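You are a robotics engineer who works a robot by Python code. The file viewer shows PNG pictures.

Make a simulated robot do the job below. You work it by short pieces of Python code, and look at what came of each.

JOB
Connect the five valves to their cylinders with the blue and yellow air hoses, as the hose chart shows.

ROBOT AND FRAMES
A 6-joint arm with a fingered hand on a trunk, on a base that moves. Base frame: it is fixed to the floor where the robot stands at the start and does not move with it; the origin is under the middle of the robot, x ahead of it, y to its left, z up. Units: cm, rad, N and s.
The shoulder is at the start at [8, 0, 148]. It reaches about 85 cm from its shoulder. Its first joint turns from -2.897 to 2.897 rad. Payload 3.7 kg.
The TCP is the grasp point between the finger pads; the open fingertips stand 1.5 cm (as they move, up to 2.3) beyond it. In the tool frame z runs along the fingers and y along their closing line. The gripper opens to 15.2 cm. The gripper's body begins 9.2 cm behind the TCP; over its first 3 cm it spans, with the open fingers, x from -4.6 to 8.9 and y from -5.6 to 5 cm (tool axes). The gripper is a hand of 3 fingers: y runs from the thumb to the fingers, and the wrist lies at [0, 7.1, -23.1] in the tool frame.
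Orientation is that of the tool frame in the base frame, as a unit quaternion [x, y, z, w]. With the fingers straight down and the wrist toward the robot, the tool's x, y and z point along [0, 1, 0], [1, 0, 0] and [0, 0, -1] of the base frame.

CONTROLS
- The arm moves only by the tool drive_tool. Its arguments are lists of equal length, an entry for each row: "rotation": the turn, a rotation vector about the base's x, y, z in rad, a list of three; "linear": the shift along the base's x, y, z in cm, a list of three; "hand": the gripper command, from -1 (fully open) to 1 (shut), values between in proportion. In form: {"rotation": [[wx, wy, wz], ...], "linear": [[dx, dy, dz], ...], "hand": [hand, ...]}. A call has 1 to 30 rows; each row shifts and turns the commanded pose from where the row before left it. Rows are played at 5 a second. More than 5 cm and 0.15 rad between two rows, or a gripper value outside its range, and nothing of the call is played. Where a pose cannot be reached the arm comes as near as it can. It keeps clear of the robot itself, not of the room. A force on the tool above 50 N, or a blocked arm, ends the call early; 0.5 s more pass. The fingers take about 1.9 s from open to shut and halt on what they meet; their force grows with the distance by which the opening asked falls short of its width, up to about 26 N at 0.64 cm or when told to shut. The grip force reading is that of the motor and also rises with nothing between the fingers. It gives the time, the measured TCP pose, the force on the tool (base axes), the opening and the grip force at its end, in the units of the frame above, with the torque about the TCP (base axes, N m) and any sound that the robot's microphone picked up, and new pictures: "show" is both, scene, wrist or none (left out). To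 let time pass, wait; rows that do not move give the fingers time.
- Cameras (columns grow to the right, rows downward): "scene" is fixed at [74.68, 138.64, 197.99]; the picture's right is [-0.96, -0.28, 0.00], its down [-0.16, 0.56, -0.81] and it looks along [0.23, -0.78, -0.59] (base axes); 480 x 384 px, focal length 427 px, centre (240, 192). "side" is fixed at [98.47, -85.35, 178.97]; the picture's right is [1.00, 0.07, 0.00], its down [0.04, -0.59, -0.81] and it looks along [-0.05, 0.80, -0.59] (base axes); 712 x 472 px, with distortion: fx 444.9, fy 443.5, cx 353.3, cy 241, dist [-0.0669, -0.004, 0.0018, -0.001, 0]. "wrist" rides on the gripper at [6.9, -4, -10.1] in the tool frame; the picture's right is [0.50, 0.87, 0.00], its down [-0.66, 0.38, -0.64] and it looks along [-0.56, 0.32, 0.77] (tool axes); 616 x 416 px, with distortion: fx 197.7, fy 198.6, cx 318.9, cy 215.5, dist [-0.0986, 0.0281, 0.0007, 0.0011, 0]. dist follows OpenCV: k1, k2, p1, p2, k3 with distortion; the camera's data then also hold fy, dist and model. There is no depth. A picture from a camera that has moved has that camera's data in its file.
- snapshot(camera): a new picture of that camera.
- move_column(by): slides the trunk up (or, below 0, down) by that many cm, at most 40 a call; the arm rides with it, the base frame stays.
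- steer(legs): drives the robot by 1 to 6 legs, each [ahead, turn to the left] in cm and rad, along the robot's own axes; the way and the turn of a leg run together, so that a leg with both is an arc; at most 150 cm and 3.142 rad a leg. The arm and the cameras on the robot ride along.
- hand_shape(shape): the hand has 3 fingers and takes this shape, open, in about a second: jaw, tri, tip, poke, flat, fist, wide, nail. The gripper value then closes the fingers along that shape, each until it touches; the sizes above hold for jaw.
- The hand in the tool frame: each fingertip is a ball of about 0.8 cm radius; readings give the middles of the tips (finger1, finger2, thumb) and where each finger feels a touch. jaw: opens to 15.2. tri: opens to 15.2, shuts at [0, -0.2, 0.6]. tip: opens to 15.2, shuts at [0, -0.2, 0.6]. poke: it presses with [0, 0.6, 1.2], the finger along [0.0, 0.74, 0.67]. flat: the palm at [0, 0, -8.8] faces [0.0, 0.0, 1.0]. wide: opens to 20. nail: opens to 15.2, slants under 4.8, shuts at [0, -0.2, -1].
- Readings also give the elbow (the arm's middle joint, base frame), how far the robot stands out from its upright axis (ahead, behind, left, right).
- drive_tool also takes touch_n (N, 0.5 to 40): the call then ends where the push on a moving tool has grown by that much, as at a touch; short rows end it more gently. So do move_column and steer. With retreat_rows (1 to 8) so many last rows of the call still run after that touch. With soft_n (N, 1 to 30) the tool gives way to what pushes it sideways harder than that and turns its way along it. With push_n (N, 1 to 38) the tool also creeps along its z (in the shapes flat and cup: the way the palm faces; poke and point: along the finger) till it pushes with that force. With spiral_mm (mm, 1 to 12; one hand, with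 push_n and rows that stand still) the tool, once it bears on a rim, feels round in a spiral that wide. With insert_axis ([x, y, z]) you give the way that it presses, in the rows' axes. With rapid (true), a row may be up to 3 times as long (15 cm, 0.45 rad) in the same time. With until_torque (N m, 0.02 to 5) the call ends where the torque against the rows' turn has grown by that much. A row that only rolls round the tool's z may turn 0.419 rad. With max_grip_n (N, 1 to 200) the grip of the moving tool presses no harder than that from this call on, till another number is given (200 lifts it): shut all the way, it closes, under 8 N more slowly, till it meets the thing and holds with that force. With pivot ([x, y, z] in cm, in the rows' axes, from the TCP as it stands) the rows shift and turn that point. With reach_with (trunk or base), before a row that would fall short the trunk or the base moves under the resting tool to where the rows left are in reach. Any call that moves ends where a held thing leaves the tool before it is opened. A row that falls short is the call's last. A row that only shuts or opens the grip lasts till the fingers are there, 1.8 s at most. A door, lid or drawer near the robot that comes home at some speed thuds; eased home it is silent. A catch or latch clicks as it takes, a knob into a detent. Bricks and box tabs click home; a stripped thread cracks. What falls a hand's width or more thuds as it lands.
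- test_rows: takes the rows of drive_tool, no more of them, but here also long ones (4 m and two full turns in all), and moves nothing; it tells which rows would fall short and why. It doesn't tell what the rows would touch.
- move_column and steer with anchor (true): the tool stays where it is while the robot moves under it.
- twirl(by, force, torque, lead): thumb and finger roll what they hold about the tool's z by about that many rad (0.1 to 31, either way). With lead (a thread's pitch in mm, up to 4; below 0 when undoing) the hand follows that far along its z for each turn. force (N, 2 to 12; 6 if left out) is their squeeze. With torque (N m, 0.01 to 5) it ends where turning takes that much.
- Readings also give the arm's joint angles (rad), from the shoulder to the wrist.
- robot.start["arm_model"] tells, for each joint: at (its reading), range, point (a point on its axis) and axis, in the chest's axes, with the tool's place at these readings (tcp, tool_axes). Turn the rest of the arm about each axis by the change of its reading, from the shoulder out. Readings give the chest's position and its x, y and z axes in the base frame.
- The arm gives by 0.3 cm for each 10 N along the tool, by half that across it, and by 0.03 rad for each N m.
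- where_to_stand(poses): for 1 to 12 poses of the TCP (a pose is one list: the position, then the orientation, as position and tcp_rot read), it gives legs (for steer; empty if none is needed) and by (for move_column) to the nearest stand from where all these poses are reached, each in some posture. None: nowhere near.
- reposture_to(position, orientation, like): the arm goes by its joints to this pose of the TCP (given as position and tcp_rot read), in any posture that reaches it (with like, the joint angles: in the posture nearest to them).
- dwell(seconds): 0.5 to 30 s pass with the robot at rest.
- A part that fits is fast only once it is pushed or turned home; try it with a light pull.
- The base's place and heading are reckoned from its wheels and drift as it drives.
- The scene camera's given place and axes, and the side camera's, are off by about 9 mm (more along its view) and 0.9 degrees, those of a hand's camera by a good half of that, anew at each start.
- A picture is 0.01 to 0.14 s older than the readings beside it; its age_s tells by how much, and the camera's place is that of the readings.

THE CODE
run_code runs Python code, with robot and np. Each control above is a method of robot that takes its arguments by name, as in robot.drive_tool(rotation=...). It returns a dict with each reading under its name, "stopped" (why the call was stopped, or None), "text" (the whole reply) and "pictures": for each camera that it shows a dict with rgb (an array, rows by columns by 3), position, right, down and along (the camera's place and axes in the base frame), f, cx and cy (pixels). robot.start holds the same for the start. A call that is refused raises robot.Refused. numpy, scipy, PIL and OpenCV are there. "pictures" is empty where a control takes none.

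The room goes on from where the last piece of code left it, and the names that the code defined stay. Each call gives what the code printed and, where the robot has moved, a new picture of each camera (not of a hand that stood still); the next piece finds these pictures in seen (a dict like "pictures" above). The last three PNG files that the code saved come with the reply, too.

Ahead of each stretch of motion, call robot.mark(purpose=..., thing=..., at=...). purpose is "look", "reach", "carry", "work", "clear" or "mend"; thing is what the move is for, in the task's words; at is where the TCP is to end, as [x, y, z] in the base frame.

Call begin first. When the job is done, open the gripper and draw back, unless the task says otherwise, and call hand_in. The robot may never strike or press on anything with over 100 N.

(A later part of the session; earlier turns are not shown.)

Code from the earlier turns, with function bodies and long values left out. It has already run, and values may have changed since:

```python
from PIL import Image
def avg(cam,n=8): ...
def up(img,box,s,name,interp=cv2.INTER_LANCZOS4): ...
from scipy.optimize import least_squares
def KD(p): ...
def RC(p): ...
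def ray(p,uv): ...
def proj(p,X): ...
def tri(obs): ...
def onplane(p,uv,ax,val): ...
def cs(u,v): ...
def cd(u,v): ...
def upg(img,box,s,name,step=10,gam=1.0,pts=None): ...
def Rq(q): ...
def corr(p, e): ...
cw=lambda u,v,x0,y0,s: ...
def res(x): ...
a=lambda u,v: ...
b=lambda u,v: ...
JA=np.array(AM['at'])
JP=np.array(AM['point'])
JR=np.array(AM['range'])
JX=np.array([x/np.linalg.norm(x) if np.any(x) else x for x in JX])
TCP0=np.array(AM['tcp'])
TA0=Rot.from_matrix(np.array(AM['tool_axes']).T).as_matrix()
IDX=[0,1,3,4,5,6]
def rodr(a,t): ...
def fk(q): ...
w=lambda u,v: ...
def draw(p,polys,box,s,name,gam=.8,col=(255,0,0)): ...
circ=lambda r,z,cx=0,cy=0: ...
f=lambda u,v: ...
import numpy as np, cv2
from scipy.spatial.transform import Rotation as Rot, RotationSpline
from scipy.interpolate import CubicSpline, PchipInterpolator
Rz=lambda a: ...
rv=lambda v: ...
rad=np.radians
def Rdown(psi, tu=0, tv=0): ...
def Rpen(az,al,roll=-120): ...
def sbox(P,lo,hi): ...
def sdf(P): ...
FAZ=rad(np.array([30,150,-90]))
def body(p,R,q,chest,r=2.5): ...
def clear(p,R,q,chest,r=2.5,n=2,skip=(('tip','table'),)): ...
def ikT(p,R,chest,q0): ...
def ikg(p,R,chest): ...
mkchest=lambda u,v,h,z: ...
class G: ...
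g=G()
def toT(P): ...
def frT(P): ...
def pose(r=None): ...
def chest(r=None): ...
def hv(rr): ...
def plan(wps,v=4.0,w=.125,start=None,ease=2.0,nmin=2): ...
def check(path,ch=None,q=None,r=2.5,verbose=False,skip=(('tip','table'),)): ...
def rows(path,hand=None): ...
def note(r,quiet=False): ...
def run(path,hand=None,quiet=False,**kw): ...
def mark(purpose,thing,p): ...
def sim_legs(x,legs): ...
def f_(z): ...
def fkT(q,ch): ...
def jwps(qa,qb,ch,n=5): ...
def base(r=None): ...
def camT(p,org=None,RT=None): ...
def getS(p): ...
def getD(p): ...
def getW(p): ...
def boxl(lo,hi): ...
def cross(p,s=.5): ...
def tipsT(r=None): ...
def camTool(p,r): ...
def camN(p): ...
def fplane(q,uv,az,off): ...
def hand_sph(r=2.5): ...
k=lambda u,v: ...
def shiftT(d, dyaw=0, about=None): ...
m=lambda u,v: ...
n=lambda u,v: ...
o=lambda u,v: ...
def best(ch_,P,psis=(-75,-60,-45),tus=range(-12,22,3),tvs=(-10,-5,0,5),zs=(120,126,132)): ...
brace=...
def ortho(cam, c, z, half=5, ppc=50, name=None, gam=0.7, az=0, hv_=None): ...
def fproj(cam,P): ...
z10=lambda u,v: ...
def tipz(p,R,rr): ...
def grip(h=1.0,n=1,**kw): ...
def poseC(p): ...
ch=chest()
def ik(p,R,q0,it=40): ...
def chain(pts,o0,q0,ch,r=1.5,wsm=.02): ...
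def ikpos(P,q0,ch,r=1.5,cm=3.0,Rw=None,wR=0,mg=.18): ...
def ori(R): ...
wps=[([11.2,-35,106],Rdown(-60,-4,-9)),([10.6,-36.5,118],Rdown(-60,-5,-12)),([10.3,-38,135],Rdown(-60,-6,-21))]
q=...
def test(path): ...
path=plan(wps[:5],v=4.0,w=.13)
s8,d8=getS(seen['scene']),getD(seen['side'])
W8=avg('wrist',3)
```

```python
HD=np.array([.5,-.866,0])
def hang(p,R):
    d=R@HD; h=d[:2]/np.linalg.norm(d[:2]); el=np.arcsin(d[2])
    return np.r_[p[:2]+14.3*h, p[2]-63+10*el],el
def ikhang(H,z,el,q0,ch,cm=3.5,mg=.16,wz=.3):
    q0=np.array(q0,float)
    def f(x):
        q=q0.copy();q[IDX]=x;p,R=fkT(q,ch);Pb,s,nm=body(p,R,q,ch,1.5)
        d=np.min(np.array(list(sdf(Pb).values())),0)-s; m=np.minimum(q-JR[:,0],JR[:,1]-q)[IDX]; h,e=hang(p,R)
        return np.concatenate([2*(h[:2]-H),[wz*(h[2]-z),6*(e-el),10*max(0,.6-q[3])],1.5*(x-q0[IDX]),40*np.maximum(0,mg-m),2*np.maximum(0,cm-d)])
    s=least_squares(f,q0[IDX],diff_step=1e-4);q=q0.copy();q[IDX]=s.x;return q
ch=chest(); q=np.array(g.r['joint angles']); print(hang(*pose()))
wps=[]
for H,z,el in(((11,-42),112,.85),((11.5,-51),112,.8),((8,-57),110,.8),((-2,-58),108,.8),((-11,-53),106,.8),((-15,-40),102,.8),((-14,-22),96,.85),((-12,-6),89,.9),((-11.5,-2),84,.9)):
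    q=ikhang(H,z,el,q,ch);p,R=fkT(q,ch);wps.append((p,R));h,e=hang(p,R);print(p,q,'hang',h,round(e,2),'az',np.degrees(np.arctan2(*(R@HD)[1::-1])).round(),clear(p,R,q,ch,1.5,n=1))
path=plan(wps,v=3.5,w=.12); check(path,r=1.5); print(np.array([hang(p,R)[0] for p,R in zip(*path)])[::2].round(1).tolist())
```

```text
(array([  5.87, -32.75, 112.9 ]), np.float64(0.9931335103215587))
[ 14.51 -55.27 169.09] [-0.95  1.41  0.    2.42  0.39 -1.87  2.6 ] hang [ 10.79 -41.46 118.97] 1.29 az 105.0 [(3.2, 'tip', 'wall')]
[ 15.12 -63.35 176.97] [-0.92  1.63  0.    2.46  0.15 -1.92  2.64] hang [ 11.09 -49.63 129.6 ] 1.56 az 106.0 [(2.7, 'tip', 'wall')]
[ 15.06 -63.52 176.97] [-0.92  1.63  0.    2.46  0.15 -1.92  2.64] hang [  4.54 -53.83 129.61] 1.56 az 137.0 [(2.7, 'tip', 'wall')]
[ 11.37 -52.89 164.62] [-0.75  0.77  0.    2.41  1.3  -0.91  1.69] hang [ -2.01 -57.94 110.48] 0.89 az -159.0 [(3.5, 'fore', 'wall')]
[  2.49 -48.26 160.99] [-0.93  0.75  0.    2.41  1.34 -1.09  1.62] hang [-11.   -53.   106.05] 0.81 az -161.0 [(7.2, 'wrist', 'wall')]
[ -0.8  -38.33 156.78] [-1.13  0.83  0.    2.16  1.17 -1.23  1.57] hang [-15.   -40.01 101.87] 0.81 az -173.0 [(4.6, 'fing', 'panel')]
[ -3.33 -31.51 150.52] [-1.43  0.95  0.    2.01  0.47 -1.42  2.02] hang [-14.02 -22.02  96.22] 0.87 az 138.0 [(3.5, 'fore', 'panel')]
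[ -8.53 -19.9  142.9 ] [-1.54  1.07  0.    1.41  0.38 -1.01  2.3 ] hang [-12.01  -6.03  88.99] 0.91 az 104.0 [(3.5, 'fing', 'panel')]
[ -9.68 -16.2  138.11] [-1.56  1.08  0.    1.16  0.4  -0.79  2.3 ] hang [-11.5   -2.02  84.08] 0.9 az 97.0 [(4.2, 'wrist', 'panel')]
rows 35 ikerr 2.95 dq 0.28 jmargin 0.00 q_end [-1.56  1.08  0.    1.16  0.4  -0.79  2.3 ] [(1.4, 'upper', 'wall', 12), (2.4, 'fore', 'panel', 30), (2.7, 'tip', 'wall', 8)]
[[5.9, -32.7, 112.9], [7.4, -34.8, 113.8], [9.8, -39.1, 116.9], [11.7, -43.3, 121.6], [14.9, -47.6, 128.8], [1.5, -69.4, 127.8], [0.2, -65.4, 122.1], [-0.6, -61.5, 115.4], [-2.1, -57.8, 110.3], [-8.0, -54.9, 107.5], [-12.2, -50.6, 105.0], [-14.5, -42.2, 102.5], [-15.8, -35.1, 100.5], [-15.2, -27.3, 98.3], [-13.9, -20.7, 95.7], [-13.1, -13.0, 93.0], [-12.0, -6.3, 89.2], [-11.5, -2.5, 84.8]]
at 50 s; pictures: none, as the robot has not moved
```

```python
def ikhang(H,z,el,az,q0,ch,cm=3.5,mg=.16,wz=.25):
    q0=np.array(q0,float); dw=np.array([np.cos(el)*np.cos(rad(az)),np.cos(el)*np.sin(rad(az)),np.sin(el)])
    def f(x):
        q=q0.copy();q[IDX]=x;p,R=fkT(q,ch);Pb,s,nm=body(p,R,q,ch,1.5)
        d=np.min(np.array(list(sdf(Pb).values())),0)-s; m=np.minimum(q-JR[:,0],JR[:,1]-q)[IDX]; h,e=hang(p,R)
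        return np.concatenate([1.5*(h[:2]-H),[wz*(h[2]-z),10*max(0,.6-q[3])],15*(R@HD-dw),1.2*(x-q0[IDX]),40*np.maximum(0,mg-m),2*np.maximum(0,cm-d)])
    s=least_squares(f,q0[IDX],diff_step=1e-4);q=q0.copy();q[IDX]=s.x;return q
q=np.array(g.r['joint angles']); wps=[]
for H,z,el,az in(((9,-37),112,.85,78),((10,-45),111,.75,48),((10,-54),110,.65,20),((2,-58),108,.6,18),((-9,-56),106,.6,35),((-14,-44),102,.65,62),((-14,-24),96,.75,85),((-12,-7),89,.85,88),((-11.5,-2),84,.9,88)):
    q=ikhang(H,z,el,az,q,ch);p,R=fkT(q,ch);wps.append((p,R));h,e=hang(p,R);print(p,q,'hang',h,round(e,2),'az',np.degrees(np.arctan2(*(R@HD)[1::-1])).round(),clear(p,R,q,ch,1.5,n=1))
path=plan(wps,v=3.5,w=.12); check(path,r=1.5); print(np.array([hang(p,R)[0] for p,R in zip(*path)])[::2].round(1).tolist())
```

```text
[  9.37 -50.38 156.89] [-0.92  1.21  0.    2.41  0.76 -1.87  2.85] hang [  9.23 -36.08 104.26] 1.04 az 91.0 [(3.3, 'upper', 'wall')]
[ 10.42 -56.9  172.76] [-0.92  1.57  0.    2.41  0.49 -1.92  2.85] hang [ 10.45 -42.6  123.53] 1.38 az 90.0 [(2.8, 'upper', 'wall')]
[ 12.62 -63.44 178.06] [-0.83  1.7   0.    2.45  0.35 -1.93  2.85] hang [  8.79 -49.66 130.7 ] 1.56 az 106.0 [(0.9, 'upper', 'wall')]
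[ 12.57 -63.49 178.08] [-0.83  1.7   0.    2.45  0.35 -1.93  2.85] hang [ -0.14 -56.94 130.72] 1.56 az 153.0 [(0.9, 'upper', 'wall')]
[ 12.6  -63.39 178.12] [-0.83  1.7   0.    2.45  0.35 -1.93  2.85] hang [ -0.89 -58.64 130.76] 1.56 az 161.0 [(0.9, 'upper', 'wall')]
[ 12.6  -63.39 178.12] [-0.83  1.7   0.    2.45  0.35 -1.93  2.85] hang [  1.05 -54.96 130.76] 1.56 az 144.0 [(0.9, 'upper', 'wall')]
[-15.07 -38.26 151.64] [-1.65  1.19  0.    2.04  0.22 -1.83  2.84] hang [-13.98 -24.01  96.15] 0.75 az 86.0 [(9.4, 'upper', 'panel')]
[-12.5  -21.33 143.71] [-1.62  1.1   0.    1.43  0.2  -1.08  2.59] hang [-12.    -7.04  89.19] 0.85 az 88.0 [(7.1, 'fore', 'panel')]
[-11.99 -16.31 138.16] [-1.63  1.08  0.    1.17  0.2  -0.75  2.51] hang [-11.5   -2.02  84.15] 0.9 az 88.0 [(6.9, 'fing', 'panel')]
rows 34 ikerr 13.03 dq 0.15 jmargin 0.00 q_end [-1.63  1.08  0.    1.17  0.2  -0.75  2.51] [(1.0, 'upper', 'wall', 12), (5.1, 'tip', 'wall', 12), (5.2, 'fing', 'wall', 0)]
[[5.9, -32.7, 112.9], [7.1, -33.6, 108.3], [9.2, -36.1, 104.3], [10.4, -38.5, 109.6], [10.5, -40.9, 119.3], [12.0, -45.0, 126.7], [15.5, -49.3, 130.7], [16.5, -49.1, 128.5], [11.2, -46.1, 123.8], [4.4, -42.0, 117.5], [-2.8, -37.2, 110.6], [-9.1, -32.2, 104.0], [-13.2, -27.1, 98.6], [-13.9, -22.0, 95.0], [-13.1, -15.7, 92.7], [-12.2, -9.2, 90.4], [-11.7, -4.2, 86.7], [-11.5, -2.0, 84.1]]
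at 50 s; pictures: none, as the robot has not moved
```

```python
def fkv(Q):
    n=len(Q);R=np.tile(np.eye(3),(n,1,1));t=np.zeros((n,3));pts=[]
    for i in IDX:
        pts.append(R@JP[i]+t);Ri=Rot.from_rotvec(np.outer(Q[:,i]-JA[i],JX[i])).as_matrix()
        t=t+np.einsum('nij,nj->ni',R,JP[i]-Ri@JP[i]);R=R@Ri
    return R@TCP0+t,R@TA0,np.stack(pts,1)
def bodyv(Q,ch,r=1.5):
    p,R,pts=fkv(Q);c,Rc=ch;p=p@Rc.T+c;R=Rc@R;pts=pts@Rc.T+c;H=hand_sph(r)
    P=p[:,None]+np.einsum('nij,kj->nki',R,H[:,:3]);s=np.linspace(0,1,7)[None,:,None]
    P=np.concatenate([P,(pts[:,3:4]*(1-s)+pts[:,4:5]*s)[:,:-1],pts[:,1:2]*(1-s)+pts[:,2:3]*s],1)
    return p,R,P,np.r_[H[:,3],[4.2]*6,[7,7,6,6,5.5,5.5,5.8]]
def sdfmin(P): return np.min(np.array(list(sdf(P.reshape(-1,3)).values())),0).reshape(P.shape[:-1])
def hangv(p,R):
    d=R@HD;el=np.arcsin(np.clip(d[:,2],-1,1));off=np.interp(el,[-1.57,-1,-.5,0,.5,1,1.57],[0,5.5,10,13,14.3,14.3,12])
    h=d[:,:2]/np.maximum(np.linalg.norm(d[:,:2],axis=1),1e-6)[:,None]
    return np.c_[p[:,:2]+off[:,None]*h,p[:,2]+np.interp(el,[-1.57,-.8,0,1,1.57],[-70,-68.5,-63,-53,-48])],el
rng=np.random.default_rng(0)
lo=np.array([-2.2,.3,0,1.0,-2.6,-1.87,-2]);hi=np.array([-.6,2.0,0,2.42,2.6,-.3,2.85])
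Q=rng.uniform(lo,hi,(600000,7));p,R,_=fkv(Q);p=p@ch[1].T+ch[0];R=ch[1]@R;h,el=hangv(p,R)
ok=(h[:,0]>7)&(h[:,0]<15)&(h[:,1]<-52)&(h[:,1]>-60)&(h[:,2]>103)&(h[:,2]<125)&(el<1.0);Qk=Q[ok]
p,R,P,s=bodyv(Qk,ch);cl=(sdfmin(P)-s).min(1);Qk=Qk[cl>2.5];q0=np.array(g.r['joint angles']);dd=np.linalg.norm(Qk-q0,axis=1)
for i in np.argsort(dd)[:8]:
    p,R=fkT(Qk[i],ch);h,e=hangv(p[None],R[None]);print(Qk[i],round(dd[i],2),p,h[0],e,np.degrees(np.arctan2(*(R@HD)[1::-1])).round())
```

```text
[-1.02  1.06  0.    2.1   1.36 -0.4   2.58] 1.57 [  0.49 -49.02 177.5 ] [ 11.75 -57.83 124.35] [0.98] -38.0
[-1.06  1.05  0.    2.04  1.37 -0.39  2.43] 1.59 [  1.9  -45.65 176.5 ] [ 12.45 -55.29 123.45] [0.99] -42.0
[-1.25  0.76  0.    2.29  0.77 -0.32  2.52] 1.66 [  0.28 -45.55 167.7 ] [  8.07 -57.54 114.46] [0.98] -57.0
[-1.8   1.65  0.    2.24 -0.69 -1.76  2.76] 1.69 [ -2.38 -53.18 174.7 ] [ 11.91 -53.79 120.5 ] [0.88] -2.0
[-1.27  0.96  0.    2.13  0.07 -0.33  2.68] 1.72 [  8.94 -44.57 173.76] [  9.7  -58.85 120.38] [0.96] -87.0
[-1.    0.72  0.    2.33  1.3  -0.36  2.74] 1.72 [  0.54 -50.73 166.55] [ 13.83 -56.01 112.84] [0.93] -22.0
[-1.35  1.04  0.    2.1  -0.05 -0.35  2.79] 1.75 [  5.83 -44.06 176.81] [  7.96 -58.2  123.07] [0.93] -81.0
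[-1.79  1.65  0.    2.11 -0.76 -1.58  2.85] 1.76 [ -0.66 -51.55 177.44] [ 13.31 -54.59 122.96] [0.85] -12.0
at 50 s; pictures: none, as the robot has not moved
```

```python
def trajopt(Qi,ch,extra,cm=3.0,mg=.13,r=1.5,fixend=True):
    Qi=np.array(Qi);n=len(Qi)
    def f(x):
        Q=Qi.copy();Q[1:n-1,IDX]=x.reshape(-1,6)
        p,R,P,s=bodyv(Q,ch,r);d=sdfmin(P)-s;m=np.minimum(Q-JR[:,0],JR[:,1]-Q)[:,IDX]
        return np.concatenate([3*np.diff(Q,axis=0)[:,IDX].ravel(),10*np.diff(Q,2,axis=0)[:,IDX].ravel(),.12*np.diff(p,2,axis=0).ravel(),.03*np.diff(p,axis=0).ravel(),np.maximum(0,cm-d).ravel(),30*np.maximum(0,mg-m).ravel(),extra(p,R,Q)])
    s=least_squares(f,Qi[1:n-1][:,IDX].ravel(),diff_step=1e-5,max_nfev=60);Q=Qi.copy();Q[1:n-1,IDX]=s.x.reshape(-1,6);return Q,s.cost
def hose_clear(p,R,Q):
    h,el=hangv(p,R);P=np.stack([h+[0,0,k] for k in(0,8,20,32)],1)
    o=sdf(P.reshape(-1,3));d=np.min([o[k] for k in('panel','wall','brace','INDEX','CLAMP')],0)
    return np.r_[np.maximum(0,4.0-d),10*np.maximum(0,el-1.02),.2*np.diff(h,2,axis=0).ravel()]
qg=np.array([-1.63,1.08,0,1.17,.2,-.75,2.51])
key=np.array([q0,[-1.35,1.55,0,2.15,.1,-1.8,2.7],[-1.8,1.65,0,2.24,-.69,-1.72,2.76],[-2.3,1.5,0,2.2,-.9,-1.7,2.8],[-2.0,1.25,0,2.1,-.3,-1.75,2.8],[-1.7,1.15,0,1.8,.1,-1.5,2.7],qg])
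Qi=PchipInterpolator(np.arange(len(key)),key)(np.linspace(0,len(key)-1,25))
Qs,cst=trajopt(Qi,ch,hose_clear);p,R,P,s=bodyv(Qs,ch);h,el=hangv(p,R);print(cst)
for i in range(0,25,2):print(Qs[i],p[i].round(1),h[i].round(1),el[i].round(2),(sdfmin(P)-s)[i].min().round(1))
path=plan(list(zip(p[1:],R[1:])),v=3.6,w=.12);check(path,r=1.5);test(path)
```

```text
4.7648596938284244
[-0.97  1.43  0.    2.06  0.74 -1.8   2.56] [ 11.2 -46.1 165.9] [  5.9 -32.8 112.9] 0.99 3.9
[-1.17  1.46  0.    2.06  0.38 -1.86  2.71] [  7.6 -44.4 165.7] [  9.8 -30.4 113. ] 1.03 5.4
[-1.37  1.5   0.    2.09  0.05 -1.88  2.82] [  2.8 -44.4 167.4] [ 11.6 -33.3 114.7] 1.03 3.6
[-1.56  1.55  0.    2.17 -0.21 -1.86  2.87] [ -2.1 -47.  171.3] [ 10.6 -40.6 118.5] 1.03 6.9
[-1.74  1.62  0.    2.28 -0.36 -1.79  2.87] [ -7.  -51.  175.8] [  7.2 -49.3 122.8] 1.0 12.8
[-1.93  1.66  0.    2.35 -0.42 -1.72  2.87] [-12.2 -54.3 178.9] [  2.1 -54.2 125.3] 0.95 15.9
[-2.07  1.63  0.    2.33 -0.42 -1.68  2.87] [-17.7 -54.  178.7] [ -3.5 -52.1 125.3] 0.96 18.6
[-2.09  1.54  0.    2.21 -0.41 -1.65  2.87] [-21.2 -49.3 175.1] [ -8.1 -43.6 122.2] 1.01 18.9
[-2.02  1.43  0.    2.03 -0.37 -1.58  2.87] [-22.2 -42.3 169.3] [-11.9 -32.6 116.6] 1.03 16.6
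[-1.92  1.32  0.    1.84 -0.27 -1.45  2.83] [-21.  -34.5 162.7] [-14.5 -21.9 109.8] 1.02 16.5
[-1.81  1.23  0.    1.63 -0.13 -1.25  2.75] [-18.4 -27.  155.3] [-15.5 -13.  102.1] 0.98 14.1
[-1.71  1.15  0.    1.4   0.03 -1.01  2.64] [-15.3 -20.7 147.1] [-14.5  -6.4  93.4] 0.93 10.8
[-1.63  1.08  0.    1.17  0.2  -0.75  2.51] [-12.4 -16.3 138.2] [-11.9  -2.   84.2] 0.9 7.3
rows 31 ikerr 0.00 dq 0.15 jmargin 0.13 q_end [-1.63  1.08  0.    1.17  0.2  -0.75  2.51] [(3.6, 'upper', 'panel', 5), (4.0, 'upper', 'wall', 0), (5.2, 'fing', 'wall', 0)]
every row is in reach
at 52 s; pictures: scene, wrist, side
```

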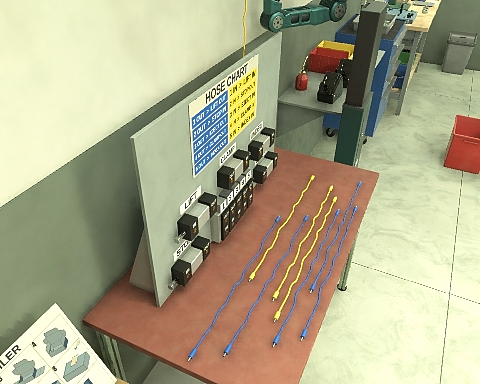

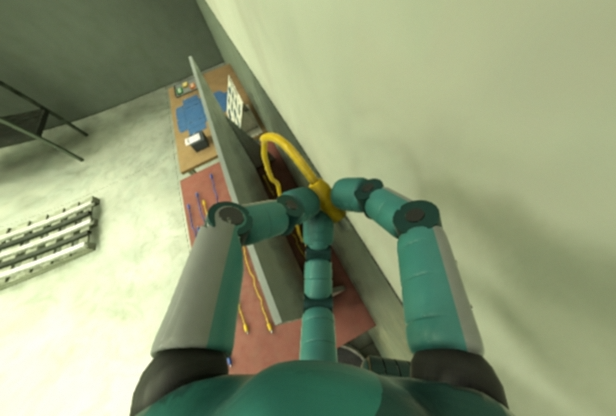

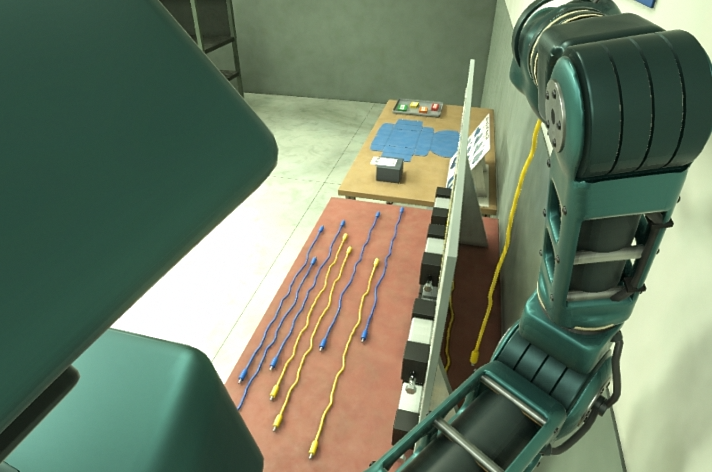

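```python
Qswing=Qs.copy()
path=plan(list(zip(p[1:23],R[1:23])),v=3.3,w=.11,ease=3);check(path,r=1.5)
run(path); print(g.r['fingertips'])
```

```text
rows 31 ikerr 0.01 dq 0.14 jmargin 0.13 q_end [-1.71  1.15  0.    1.4   0.03 -1.01  2.64] [(3.6, 'upper', 'panel', 6), (4.0, 'upper', 'wall', 0), (5.2, 'fing', 'wall', 0)]
t 54.5 stop stopped in row 12: the held thing left the tool; the commanded pose is now the measured one p [ -5.68 -49.76 174.68] F [0.41 0.58 0.8 ] w 1.4 gf 15.9 {'touch': [[0.55, 0.79, 0.99], [-0.72, 0.9, 1.01], None], "joints allow a turn about the tool's z of": [0.175, -0.698], 'stops so far': 1, 'stopped in row 12': 'the held thing left the tool; the commanded pose is now the measured one'}
   off target [  9.66 -29.04  27.6 ] ang 0.713
[[1.03, 0.58, 0.45], [-1.12, 0.69, 0.45], [-0.03, -0.24, -0.03]]
at 55 s; pictures: scene, wrist, side
```

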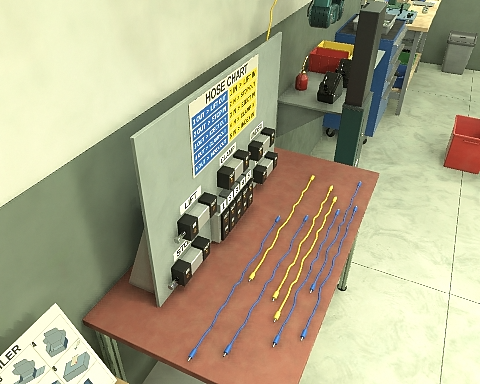

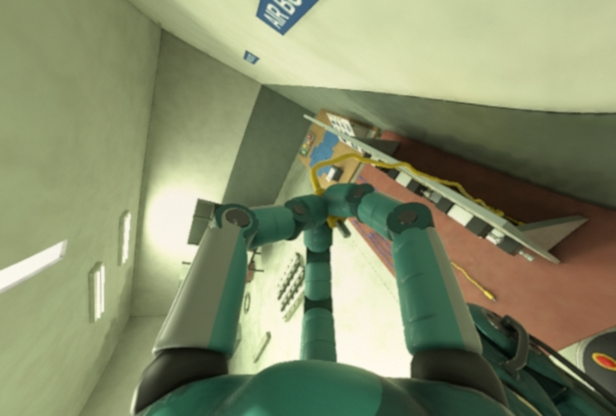

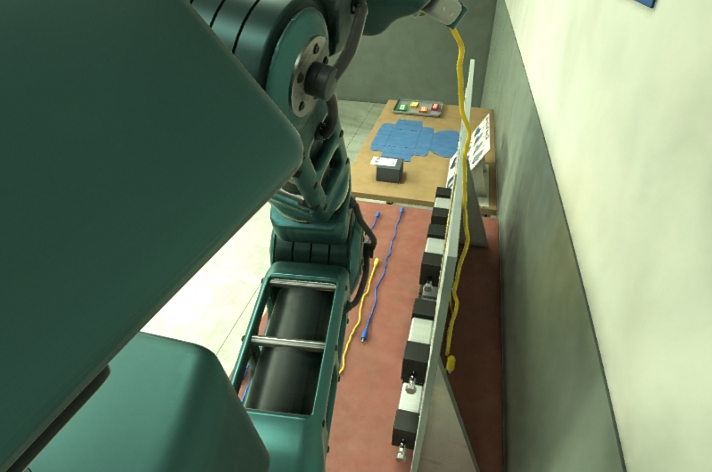

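```python
W9=avg('wrist',3); D9=robot.snapshot(camera='side')['pictures']['side']; S9=robot.snapshot(camera='scene')['pictures']['scene']
upg(W9['rgb'],(260,130,420,280),7,'a.png',gam=.7)
s8,d8=getS(S9),getD(D9)
for v in(-38,-42,-46,-50): print(v,'D tail',onplane(d8,(451,368),1,v),'D mid',onplane(d8,(466,235),1,v),'D top',onplane(d8,(460,50),1,v),'S',onplane(s8,(268,38),1,v),onplane(s8,(275.5,2),1,v))
r=note(robot.dwell(seconds=0.5)); print(r['fingertips'],r['joint angles'])
```

```text
-38 D tail [  4.21 -38.   110.87] D mid [  2.39 -38.   141.18] D top [ -1.93 -38.   167.02] S [  0.85 -38.   146.68] [ -1.46 -38.   160.22]
-42 D tail [  3.83 -42.   115.73] D mid [  2.15 -42.   143.87] D top [ -1.87 -42.   167.86] S [  2.43 -42.   145.41] [  0.06 -42.   159.29]
-46 D tail [  3.45 -46.   120.6 ] D mid [  1.9  -46.   146.57] D top [ -1.8  -46.   168.71] S [  4.01 -46.   144.15] [  1.58 -46.   158.37]
-50 D tail [  3.08 -50.   125.47] D mid [  1.66 -50.   149.26] D top [ -1.74 -50.   169.55] S [  5.59 -50.   142.89] [  3.11 -50.   157.44]
t 56.9 stop None p [ -5.87 -49.93 174.74] F [ 0.91 -0.55 -0.1 ] w 0.01 gf 15.5 {'mean force': [0.22, -0.23, -0.02], 'stops so far': 1}
[[0.56, 0.24, 0.72], [-0.62, 0.3, 0.61], [0.07, -0.66, 0.7]] [-1.691, 1.599, 0.0, 2.258, -0.325, -1.813, 2.887]
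at 57 s; pictures: scene, wrist, side, a.png
```

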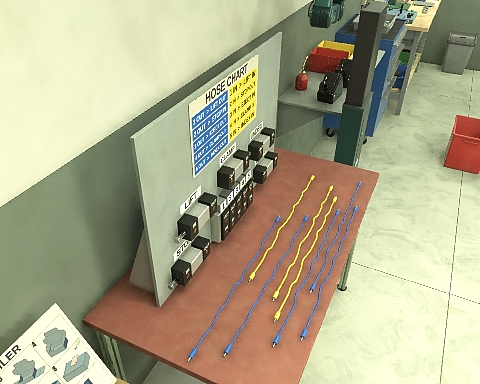

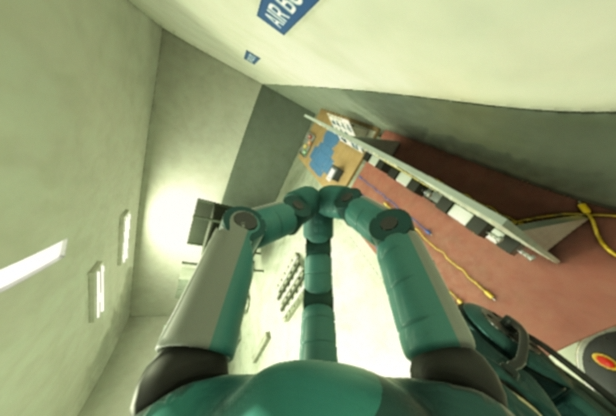

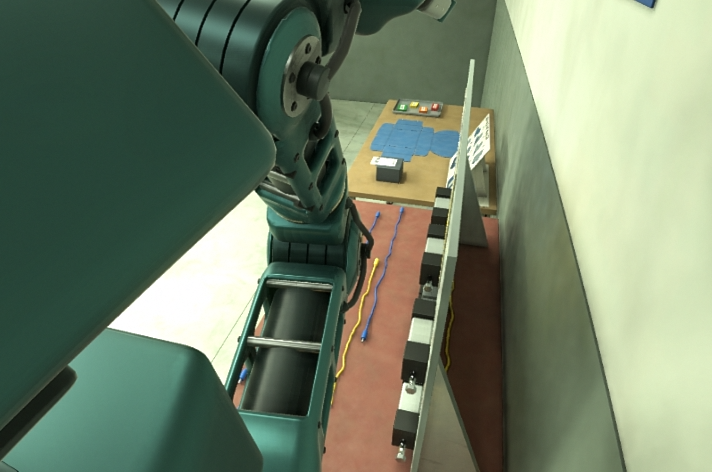

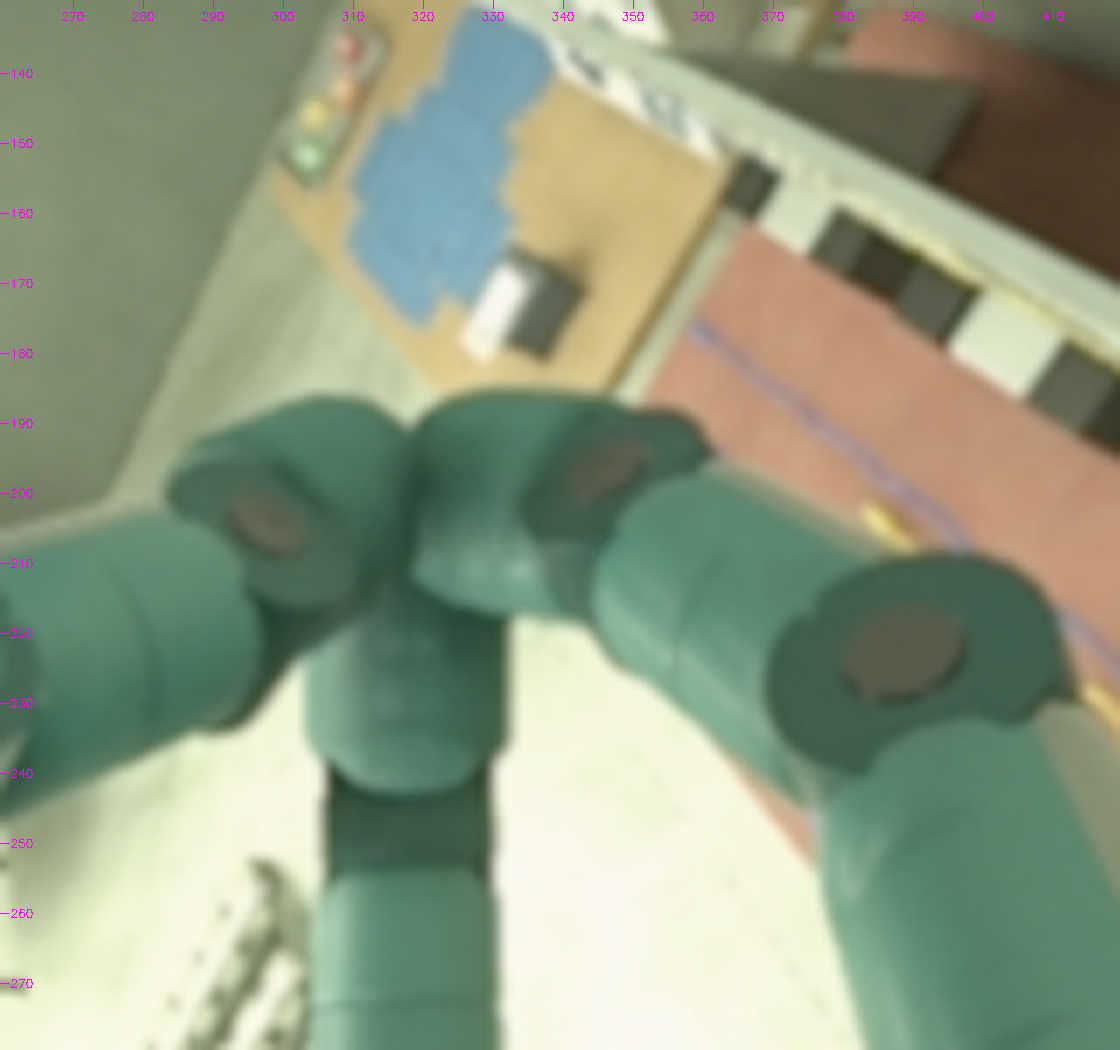

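```python
W9=avg('wrist',6); w9=getW(W9)
draw(w9,[brace(-44),brace(-46),[[19.7,-64.6,82],[19.7,0,82]],[[19.7,-64.6,82],[-50,-64.6,82]]],(440,140,616,416),5,'a.png',gam=.6)
S9=avg('scene',2); upg(S9['rgb'],(240,60,400,260),5,'b.png')
print([ {k:v for k,v in x.items() if 'sound' in k or 'heard' in k} for x in g.log[-3:]], g.r['text'])
```

```text
[{}, {}, {}] time: 56.9
position: [99.89, -42.77, 174.74]
tcp_rot: [0.778, -0.154, 0.131, -0.595]
force: [0.8, -0.7, -0.1]
mean force: [0.22, -0.23, -0.02]
torque: [0.02, -0.03, 0.03]
grip_width: 0.01
finger_force: 15.5
shape: jaw
fingertips: [[0.56, 0.24, 0.72], [-0.62, 0.3, 0.61], [0.07, -0.66, 0.7]]
joint angles: [-1.691, 1.599, 0.0, 2.258, -0.325, -1.813, 2.887]
elbow: [91.13, -50.3, 151.97]
trunk travel left (down, up): [-83.4, 0.6]
robot x, y, heading: [81.49, -82.63, -0.171]
stands out: [26.8, 26.8, 44.9, 30.4]
chest position: [81.39, -82.89, 147.44]
chest axes: [[0.9854, -0.1702, 0.0001], [0.1702, 0.9854, -0.0001], [-0.0001, 0.0001, 1.0]]
stops so far: 1
at 57 s; pictures: a.png, b.png
```

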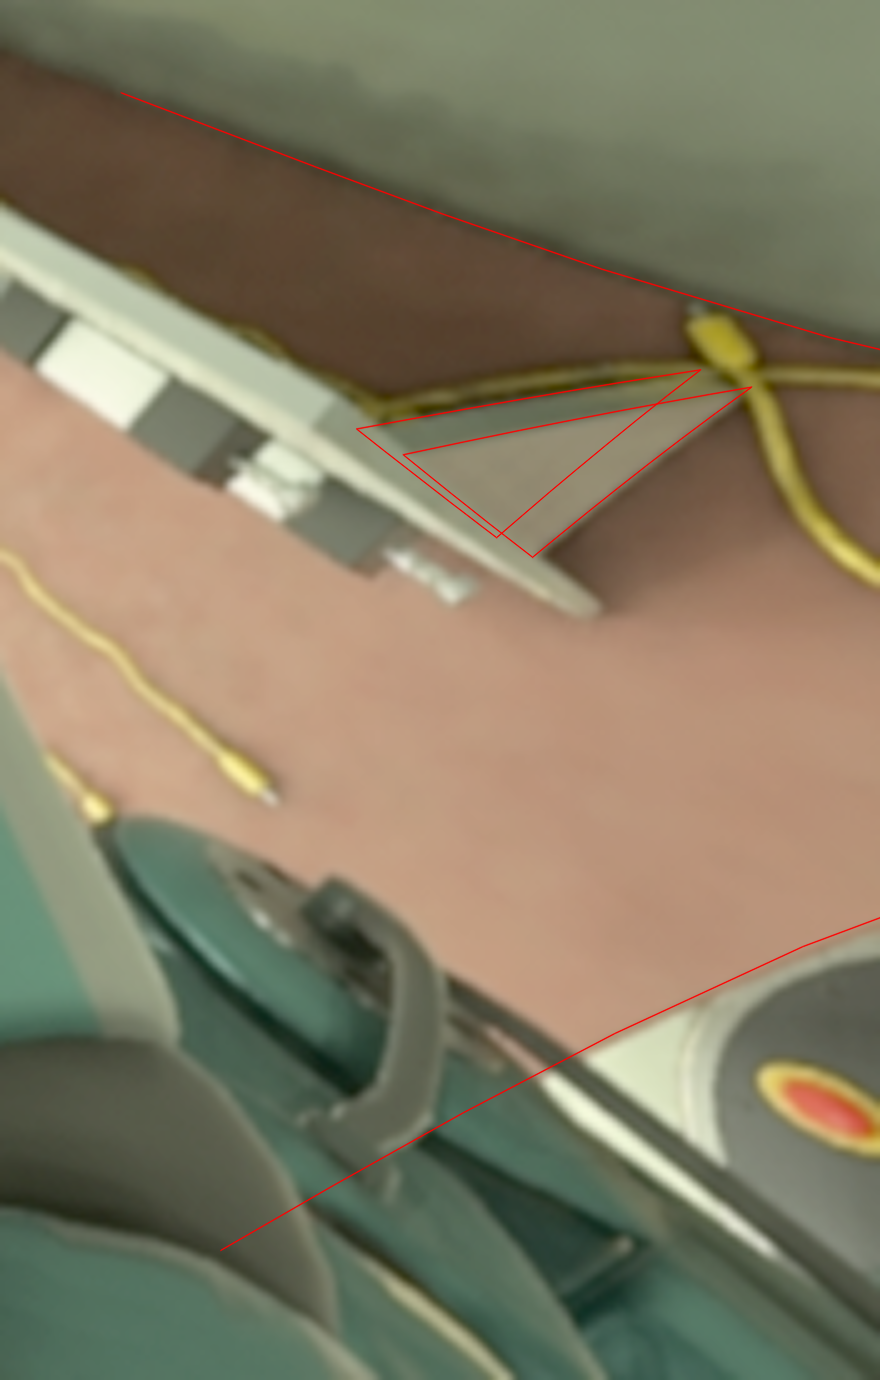

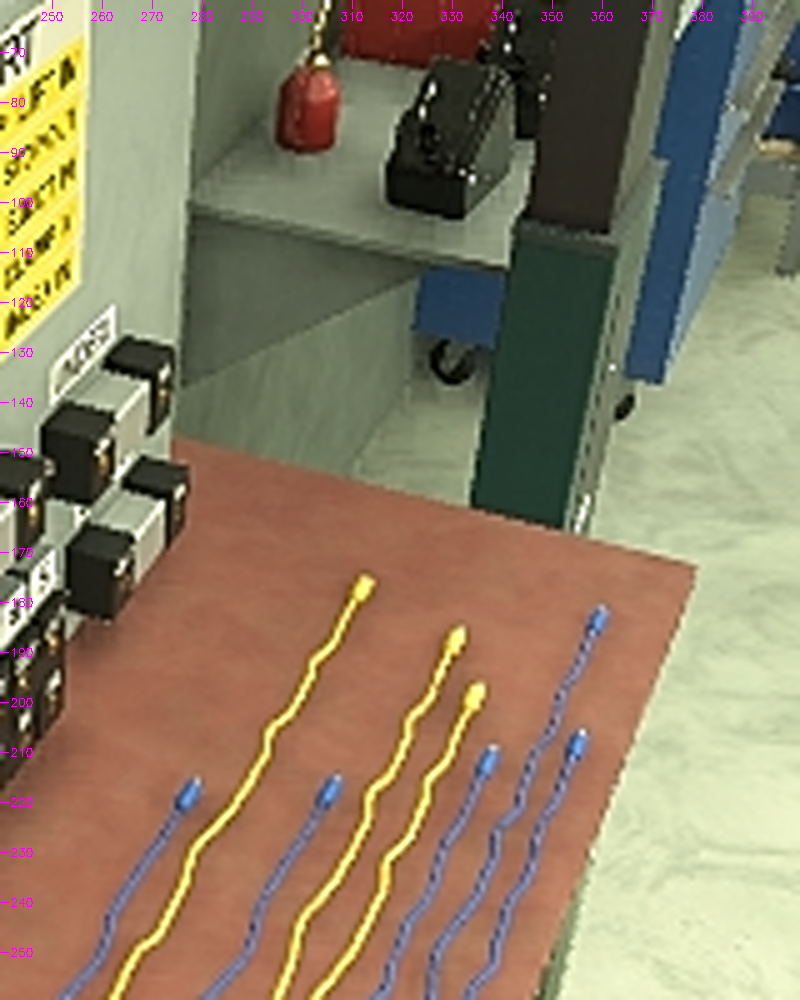

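```python
mark('mend','fallen yellow hose',[10,-52,108])
r=note(robot.hand_shape(shape='nail')); g.hand=-1.0; print(r['fingertips'])
ch=chest(); q0=np.array(g.r['joint angles'])
qg,e=ikT([9.5,-53,110],Rdown(-60,-2,-5),ch,[-1,.4,0,1.9,.6,-1.8,2.4]); print(qg,e)
key=np.array([q0,[-1.65,1.3,0,2.3,0,-1.8,2.8],[-1.45,.8,0,2.35,.3,-1.85,2.65],[-1.15,.45,0,2.15,.55,-1.85,2.45],qg])
Qi=PchipInterpolator(np.arange(len(key)),key)(np.linspace(0,len(key)-1,16))
Qs,cst=trajopt(Qi,ch,lambda p,R,Q:np.zeros(1),cm=4,r=3.2);p,R,P,s=bodyv(Qs,ch,3.2);print(cst)
for i in range(0,16,2):print(Qs[i],p[i].round(1),(sdfmin(P)-s)[i].min().round(1))
path=plan(list(zip(p[1:],R[1:])),v=4.2,w=.13);check(path,r=3.2);test(path)
```

```text
t 57.8 stop None p [ -5.85 -49.92 174.73] F [ 0.02 -0.1  -0.2 ] w 14.54 gf 0.1 {'stops so far': 1}
[[7.02, 4.02, 0.7], [-7.02, 4.12, 0.8], [0.02, -7.95, 0.96]]
[-0.97  0.4   0.    1.92  0.66 -1.81  2.32] 0.0002598393323952895
6.520445597185908
[-1.69  1.6   0.    2.26 -0.33 -1.81  2.89] [ -5.9 -49.8 174.8] 11.2
[-1.68  1.18  0.    2.35 -0.17 -1.84  2.82] [ -8.5 -43.5 156.4] 8.0
[-1.66  0.77  0.    2.41 -0.01 -1.86  2.76] [ -9.8 -44.4 137.6] 4.1
[-1.6   0.41  0.    2.44  0.14 -1.87  2.7 ] [ -9.3 -50.9 121.8] 4.2
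[-1.49  0.13  0.    2.42  0.27 -1.88  2.63] [ -7.2 -59.3 111.1] 4.0
[-1.3   0.03  0.    2.34  0.36 -1.88  2.55] [ -3.1 -63.9 105.9] 4.0
[-1.09  0.12  0.    2.19  0.44 -1.86  2.46] [  3.3 -62.3 105.3] 5.5
[-0.97  0.3   0.    2.01  0.57 -1.83  2.37] [  8.9 -56.9 107.8] 3.8
rows 26 ikerr 0.00 dq 0.14 jmargin 0.12 q_end [-0.97  0.4   0.    1.92  0.66 -1.81  2.32] [(2.3, 'fing', 'brace', 26), (3.1, 'wrist', 'wall', 26), (3.7, 'tip', 'brace', 26)]
every row is in reach
at 58 s; pictures: scene, wrist, side
```

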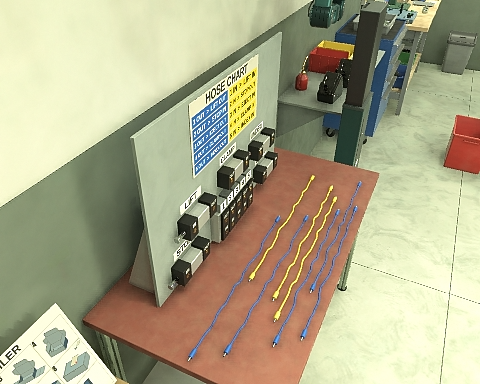

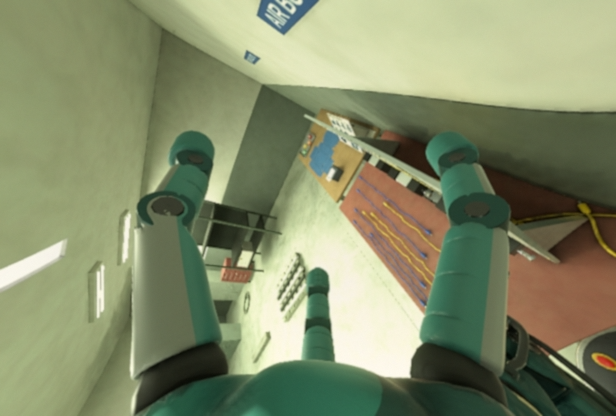

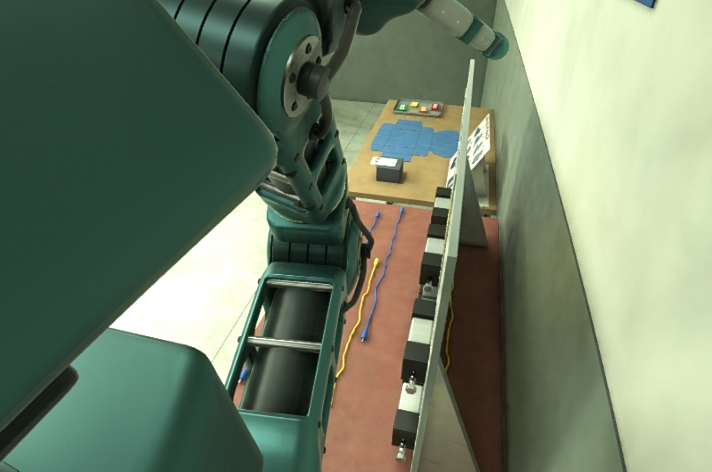

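```python
wp=list(zip(p[1:-1],R[1:-1]))+[([9.8,-54.5,110],Rdown(-60,-2,-5))]
path=plan(wp,v=4.2,w=.13);check(path,r=3.6)
run(path,hand=1-2*3.8/15.2); print(g.r['fingertips'])
W10=avg('wrist',5); w10=getW(W10); r10=g.r
draw(w10,[brace(-44),brace(-46),[[19.7,-64.6,82],[19.7,0,82]],[[19.7,-64.6,82],[-50,-64.6,82]]],(0,0,616,416),2,'a.png',gam=.6)
def topview(cam,c,z,hu,hv2,ppc,name,gam=.6,step=5):
    im=ortho(cam,c,z,half=hu,hv_=hv2,ppc=ppc,gam=gam).copy()
    for u in np.arange(np.ceil((c[0]-hu)/step)*step,c[0]+hu+.01,step):
        y=int(round((c[0]+hu-u)*ppc)); cv2.putText(im,'%g'%u,(2,y+4),0,.4,(255,0,255))
        for v in np.arange(np.ceil((c[1]-hv2)/step)*step,c[1]+hv2+.01,step):
            x=int(round((c[1]+hv2-v)*ppc)); cv2.circle(im,(x,y),1,(255,0,255),-1); cv2.putText(im,'%g'%v,(x-10,12),0,.4,(255,0,255))
    if name: Image.fromarray(im).save(name)
    return im
topview(w10,[6,-51],82.5,17,19,24,'b.png');
```

```text
rows 26 ikerr 0.00 dq 0.14 jmargin 0.12 q_end [-0.94  0.37  0.    1.96  0.68 -1.84  2.32] [(2.8, 'wrist', 'wall', 26), (3.4, 'fing', 'brace', 26), (3.4, 'fing', 'wall', 26)]
t 63.7 stop None p [  9.78 -54.39 109.9 ] F [ 0.74 -0.78 -0.2 ] w 3.76 gf 0.1 {"joints allow a turn about the tool's z of": [0.698, -0.349], 'stops so far': 1}
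   off target [-0.02  0.11 -0.1 ] ang 0.001
[[2.23, 1.29, -0.98], [-2.33, 1.34, -1.0], [-0.03, -2.73, -1.01]]
at 64 s; pictures: scene, wrist, side, a.png, b.png
```

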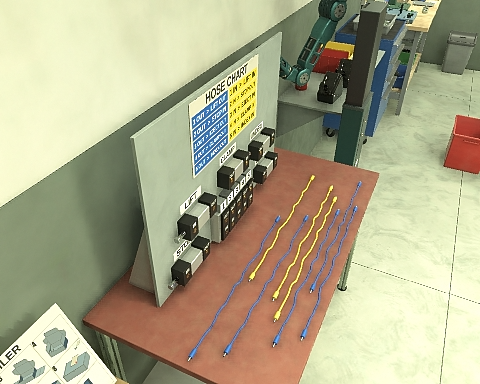

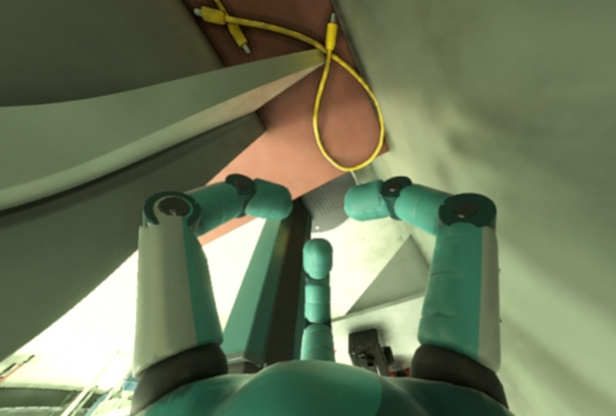

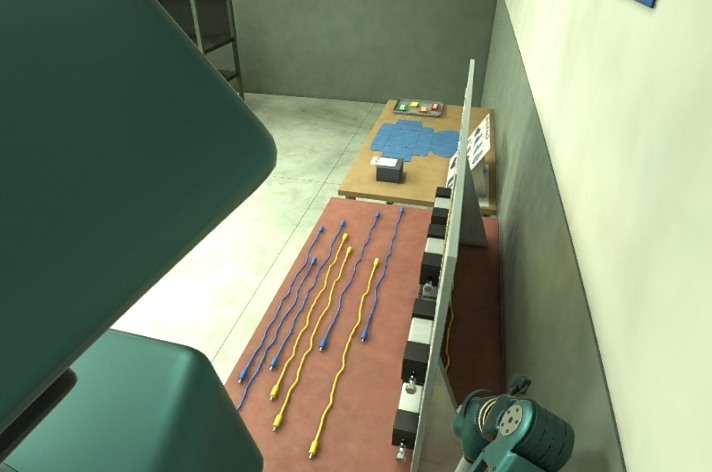

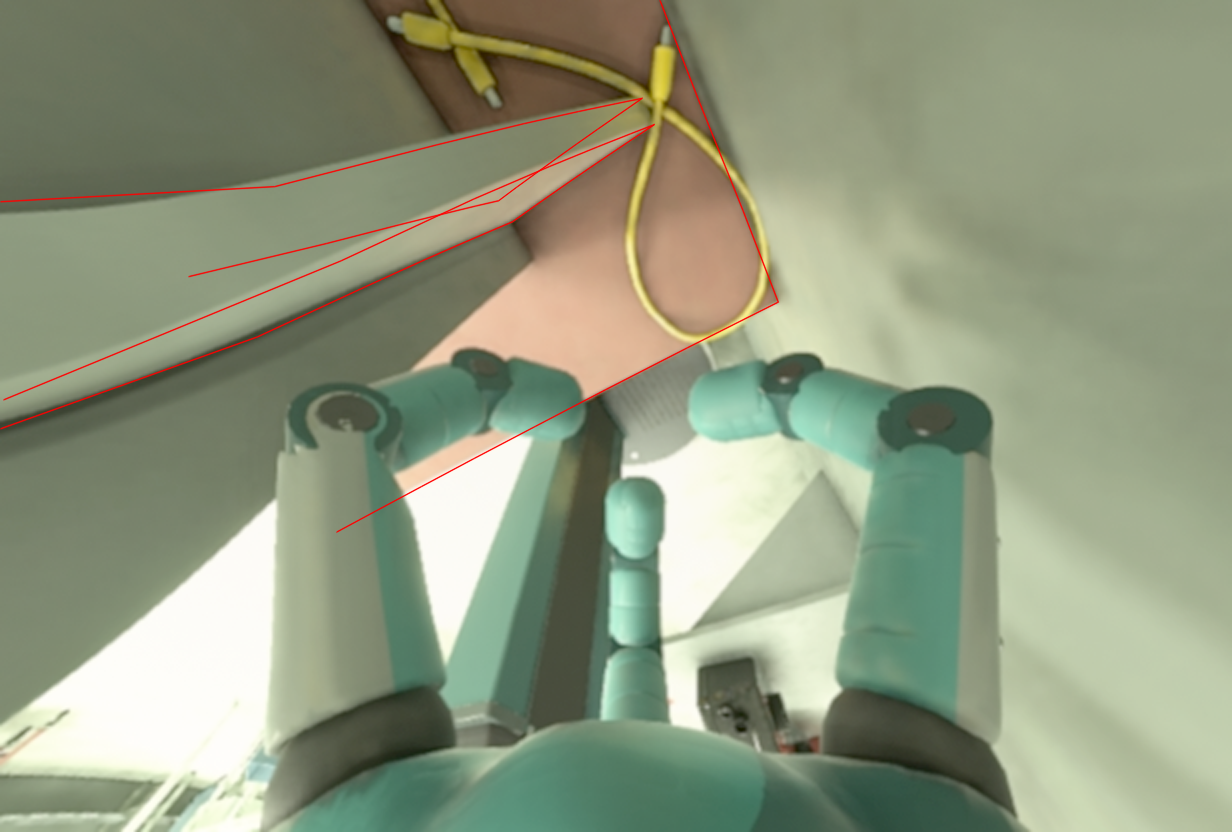

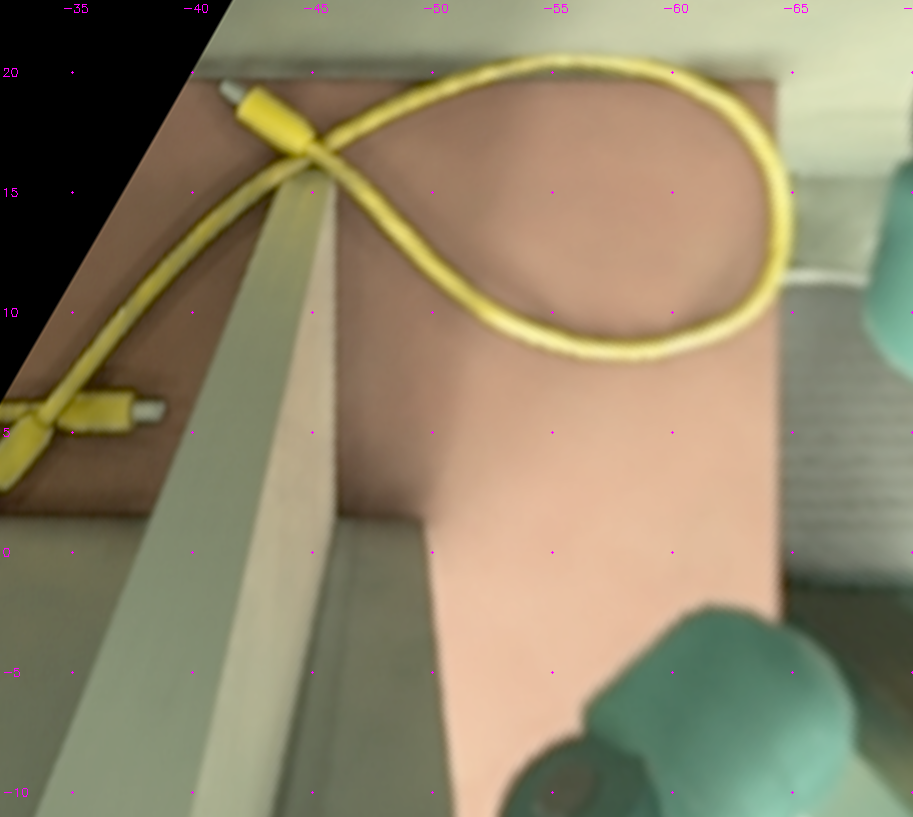

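```python
qn=camN(W10)
for nm,uv,az,off in(('PIP1',(465,209),30,.95),('DIP1',(394,186),30,.85),('PIPt',(173,206),-90,.95),('DIPt',(243,185),-90,.85)): print(nm,fplane(qn,uv,az,off))
g.shape='nail'
_hs=hand_sph
def hand_sph(r=2.5):
    if g.shape!='nail': return _hs(r)
    L=[]
    for a in FAZ:
        e=np.array([np.cos(a),np.sin(a),0])
        for rr,z,s in((r,-1,.8),(4.6+.9*(r-2.7),-2,.9),(6.4+.6*(r-2.7),-5,1.05),(5.1+.3*(r-2.7),-7.2,1.1),(3.7,-10.2,1.4)): L.append([*(e*rr+[0,0,z]),s])
    L+=[[0,0,-12,4.4],[7.2,-4.15,-10.9,1.8],[0,2.5,-17.7,3.8],[0,7.1,-23.1,4.6]]
    return np.array(L)
mark('mend','fallen yellow hose',[8.0,-57.5,82])
path=plan([([8.8,-57.5,101],Rdown(-60,-1,-2)),([8.2,-57.8,91],Rdown(-60))],v=3.5);check(path,r=2.7)
if g.ok:
    run(path); W11=avg('wrist',4); w11=getW(W11); r11=g.r
    a_=topview(w11,[12,-55],82.4,11,12,30,None); b_=topview(w10,[12,-55],82.4,11,12,30,None); Image.fromarray(np.hstack([a_,b_])).save('a.png')
```

```text
PIP1 (np.float64(6.33), np.float64(-5.01))
DIP1 (np.float64(4.64), np.float64(-2.05))
PIPt (np.float64(6.43), np.float64(-4.87))
DIPt (np.float64(4.71), np.float64(-1.99))
rows 8 ikerr 0.01 dq 0.10 jmargin 0.18 q_end [-0.94  0.17  0.    1.53  0.64 -1.4   1.97] [(2.9, 'fing', 'panel', 7), (2.9, 'fing', 'wall', 0), (2.9, 'wrist', 'wall', 0)]
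t 65.8 stop None p [  8.16 -57.87  91.15] F [-0.14 -0.94  0.2 ] w 3.76 gf 0.1 {"joints allow a turn about the tool's z of": [0.873, -1.047], 'stops so far': 1}
   off target [-0.04 -0.07  0.15] ang 0.002
at 66 s; pictures: scene, wrist, side, a.png
```

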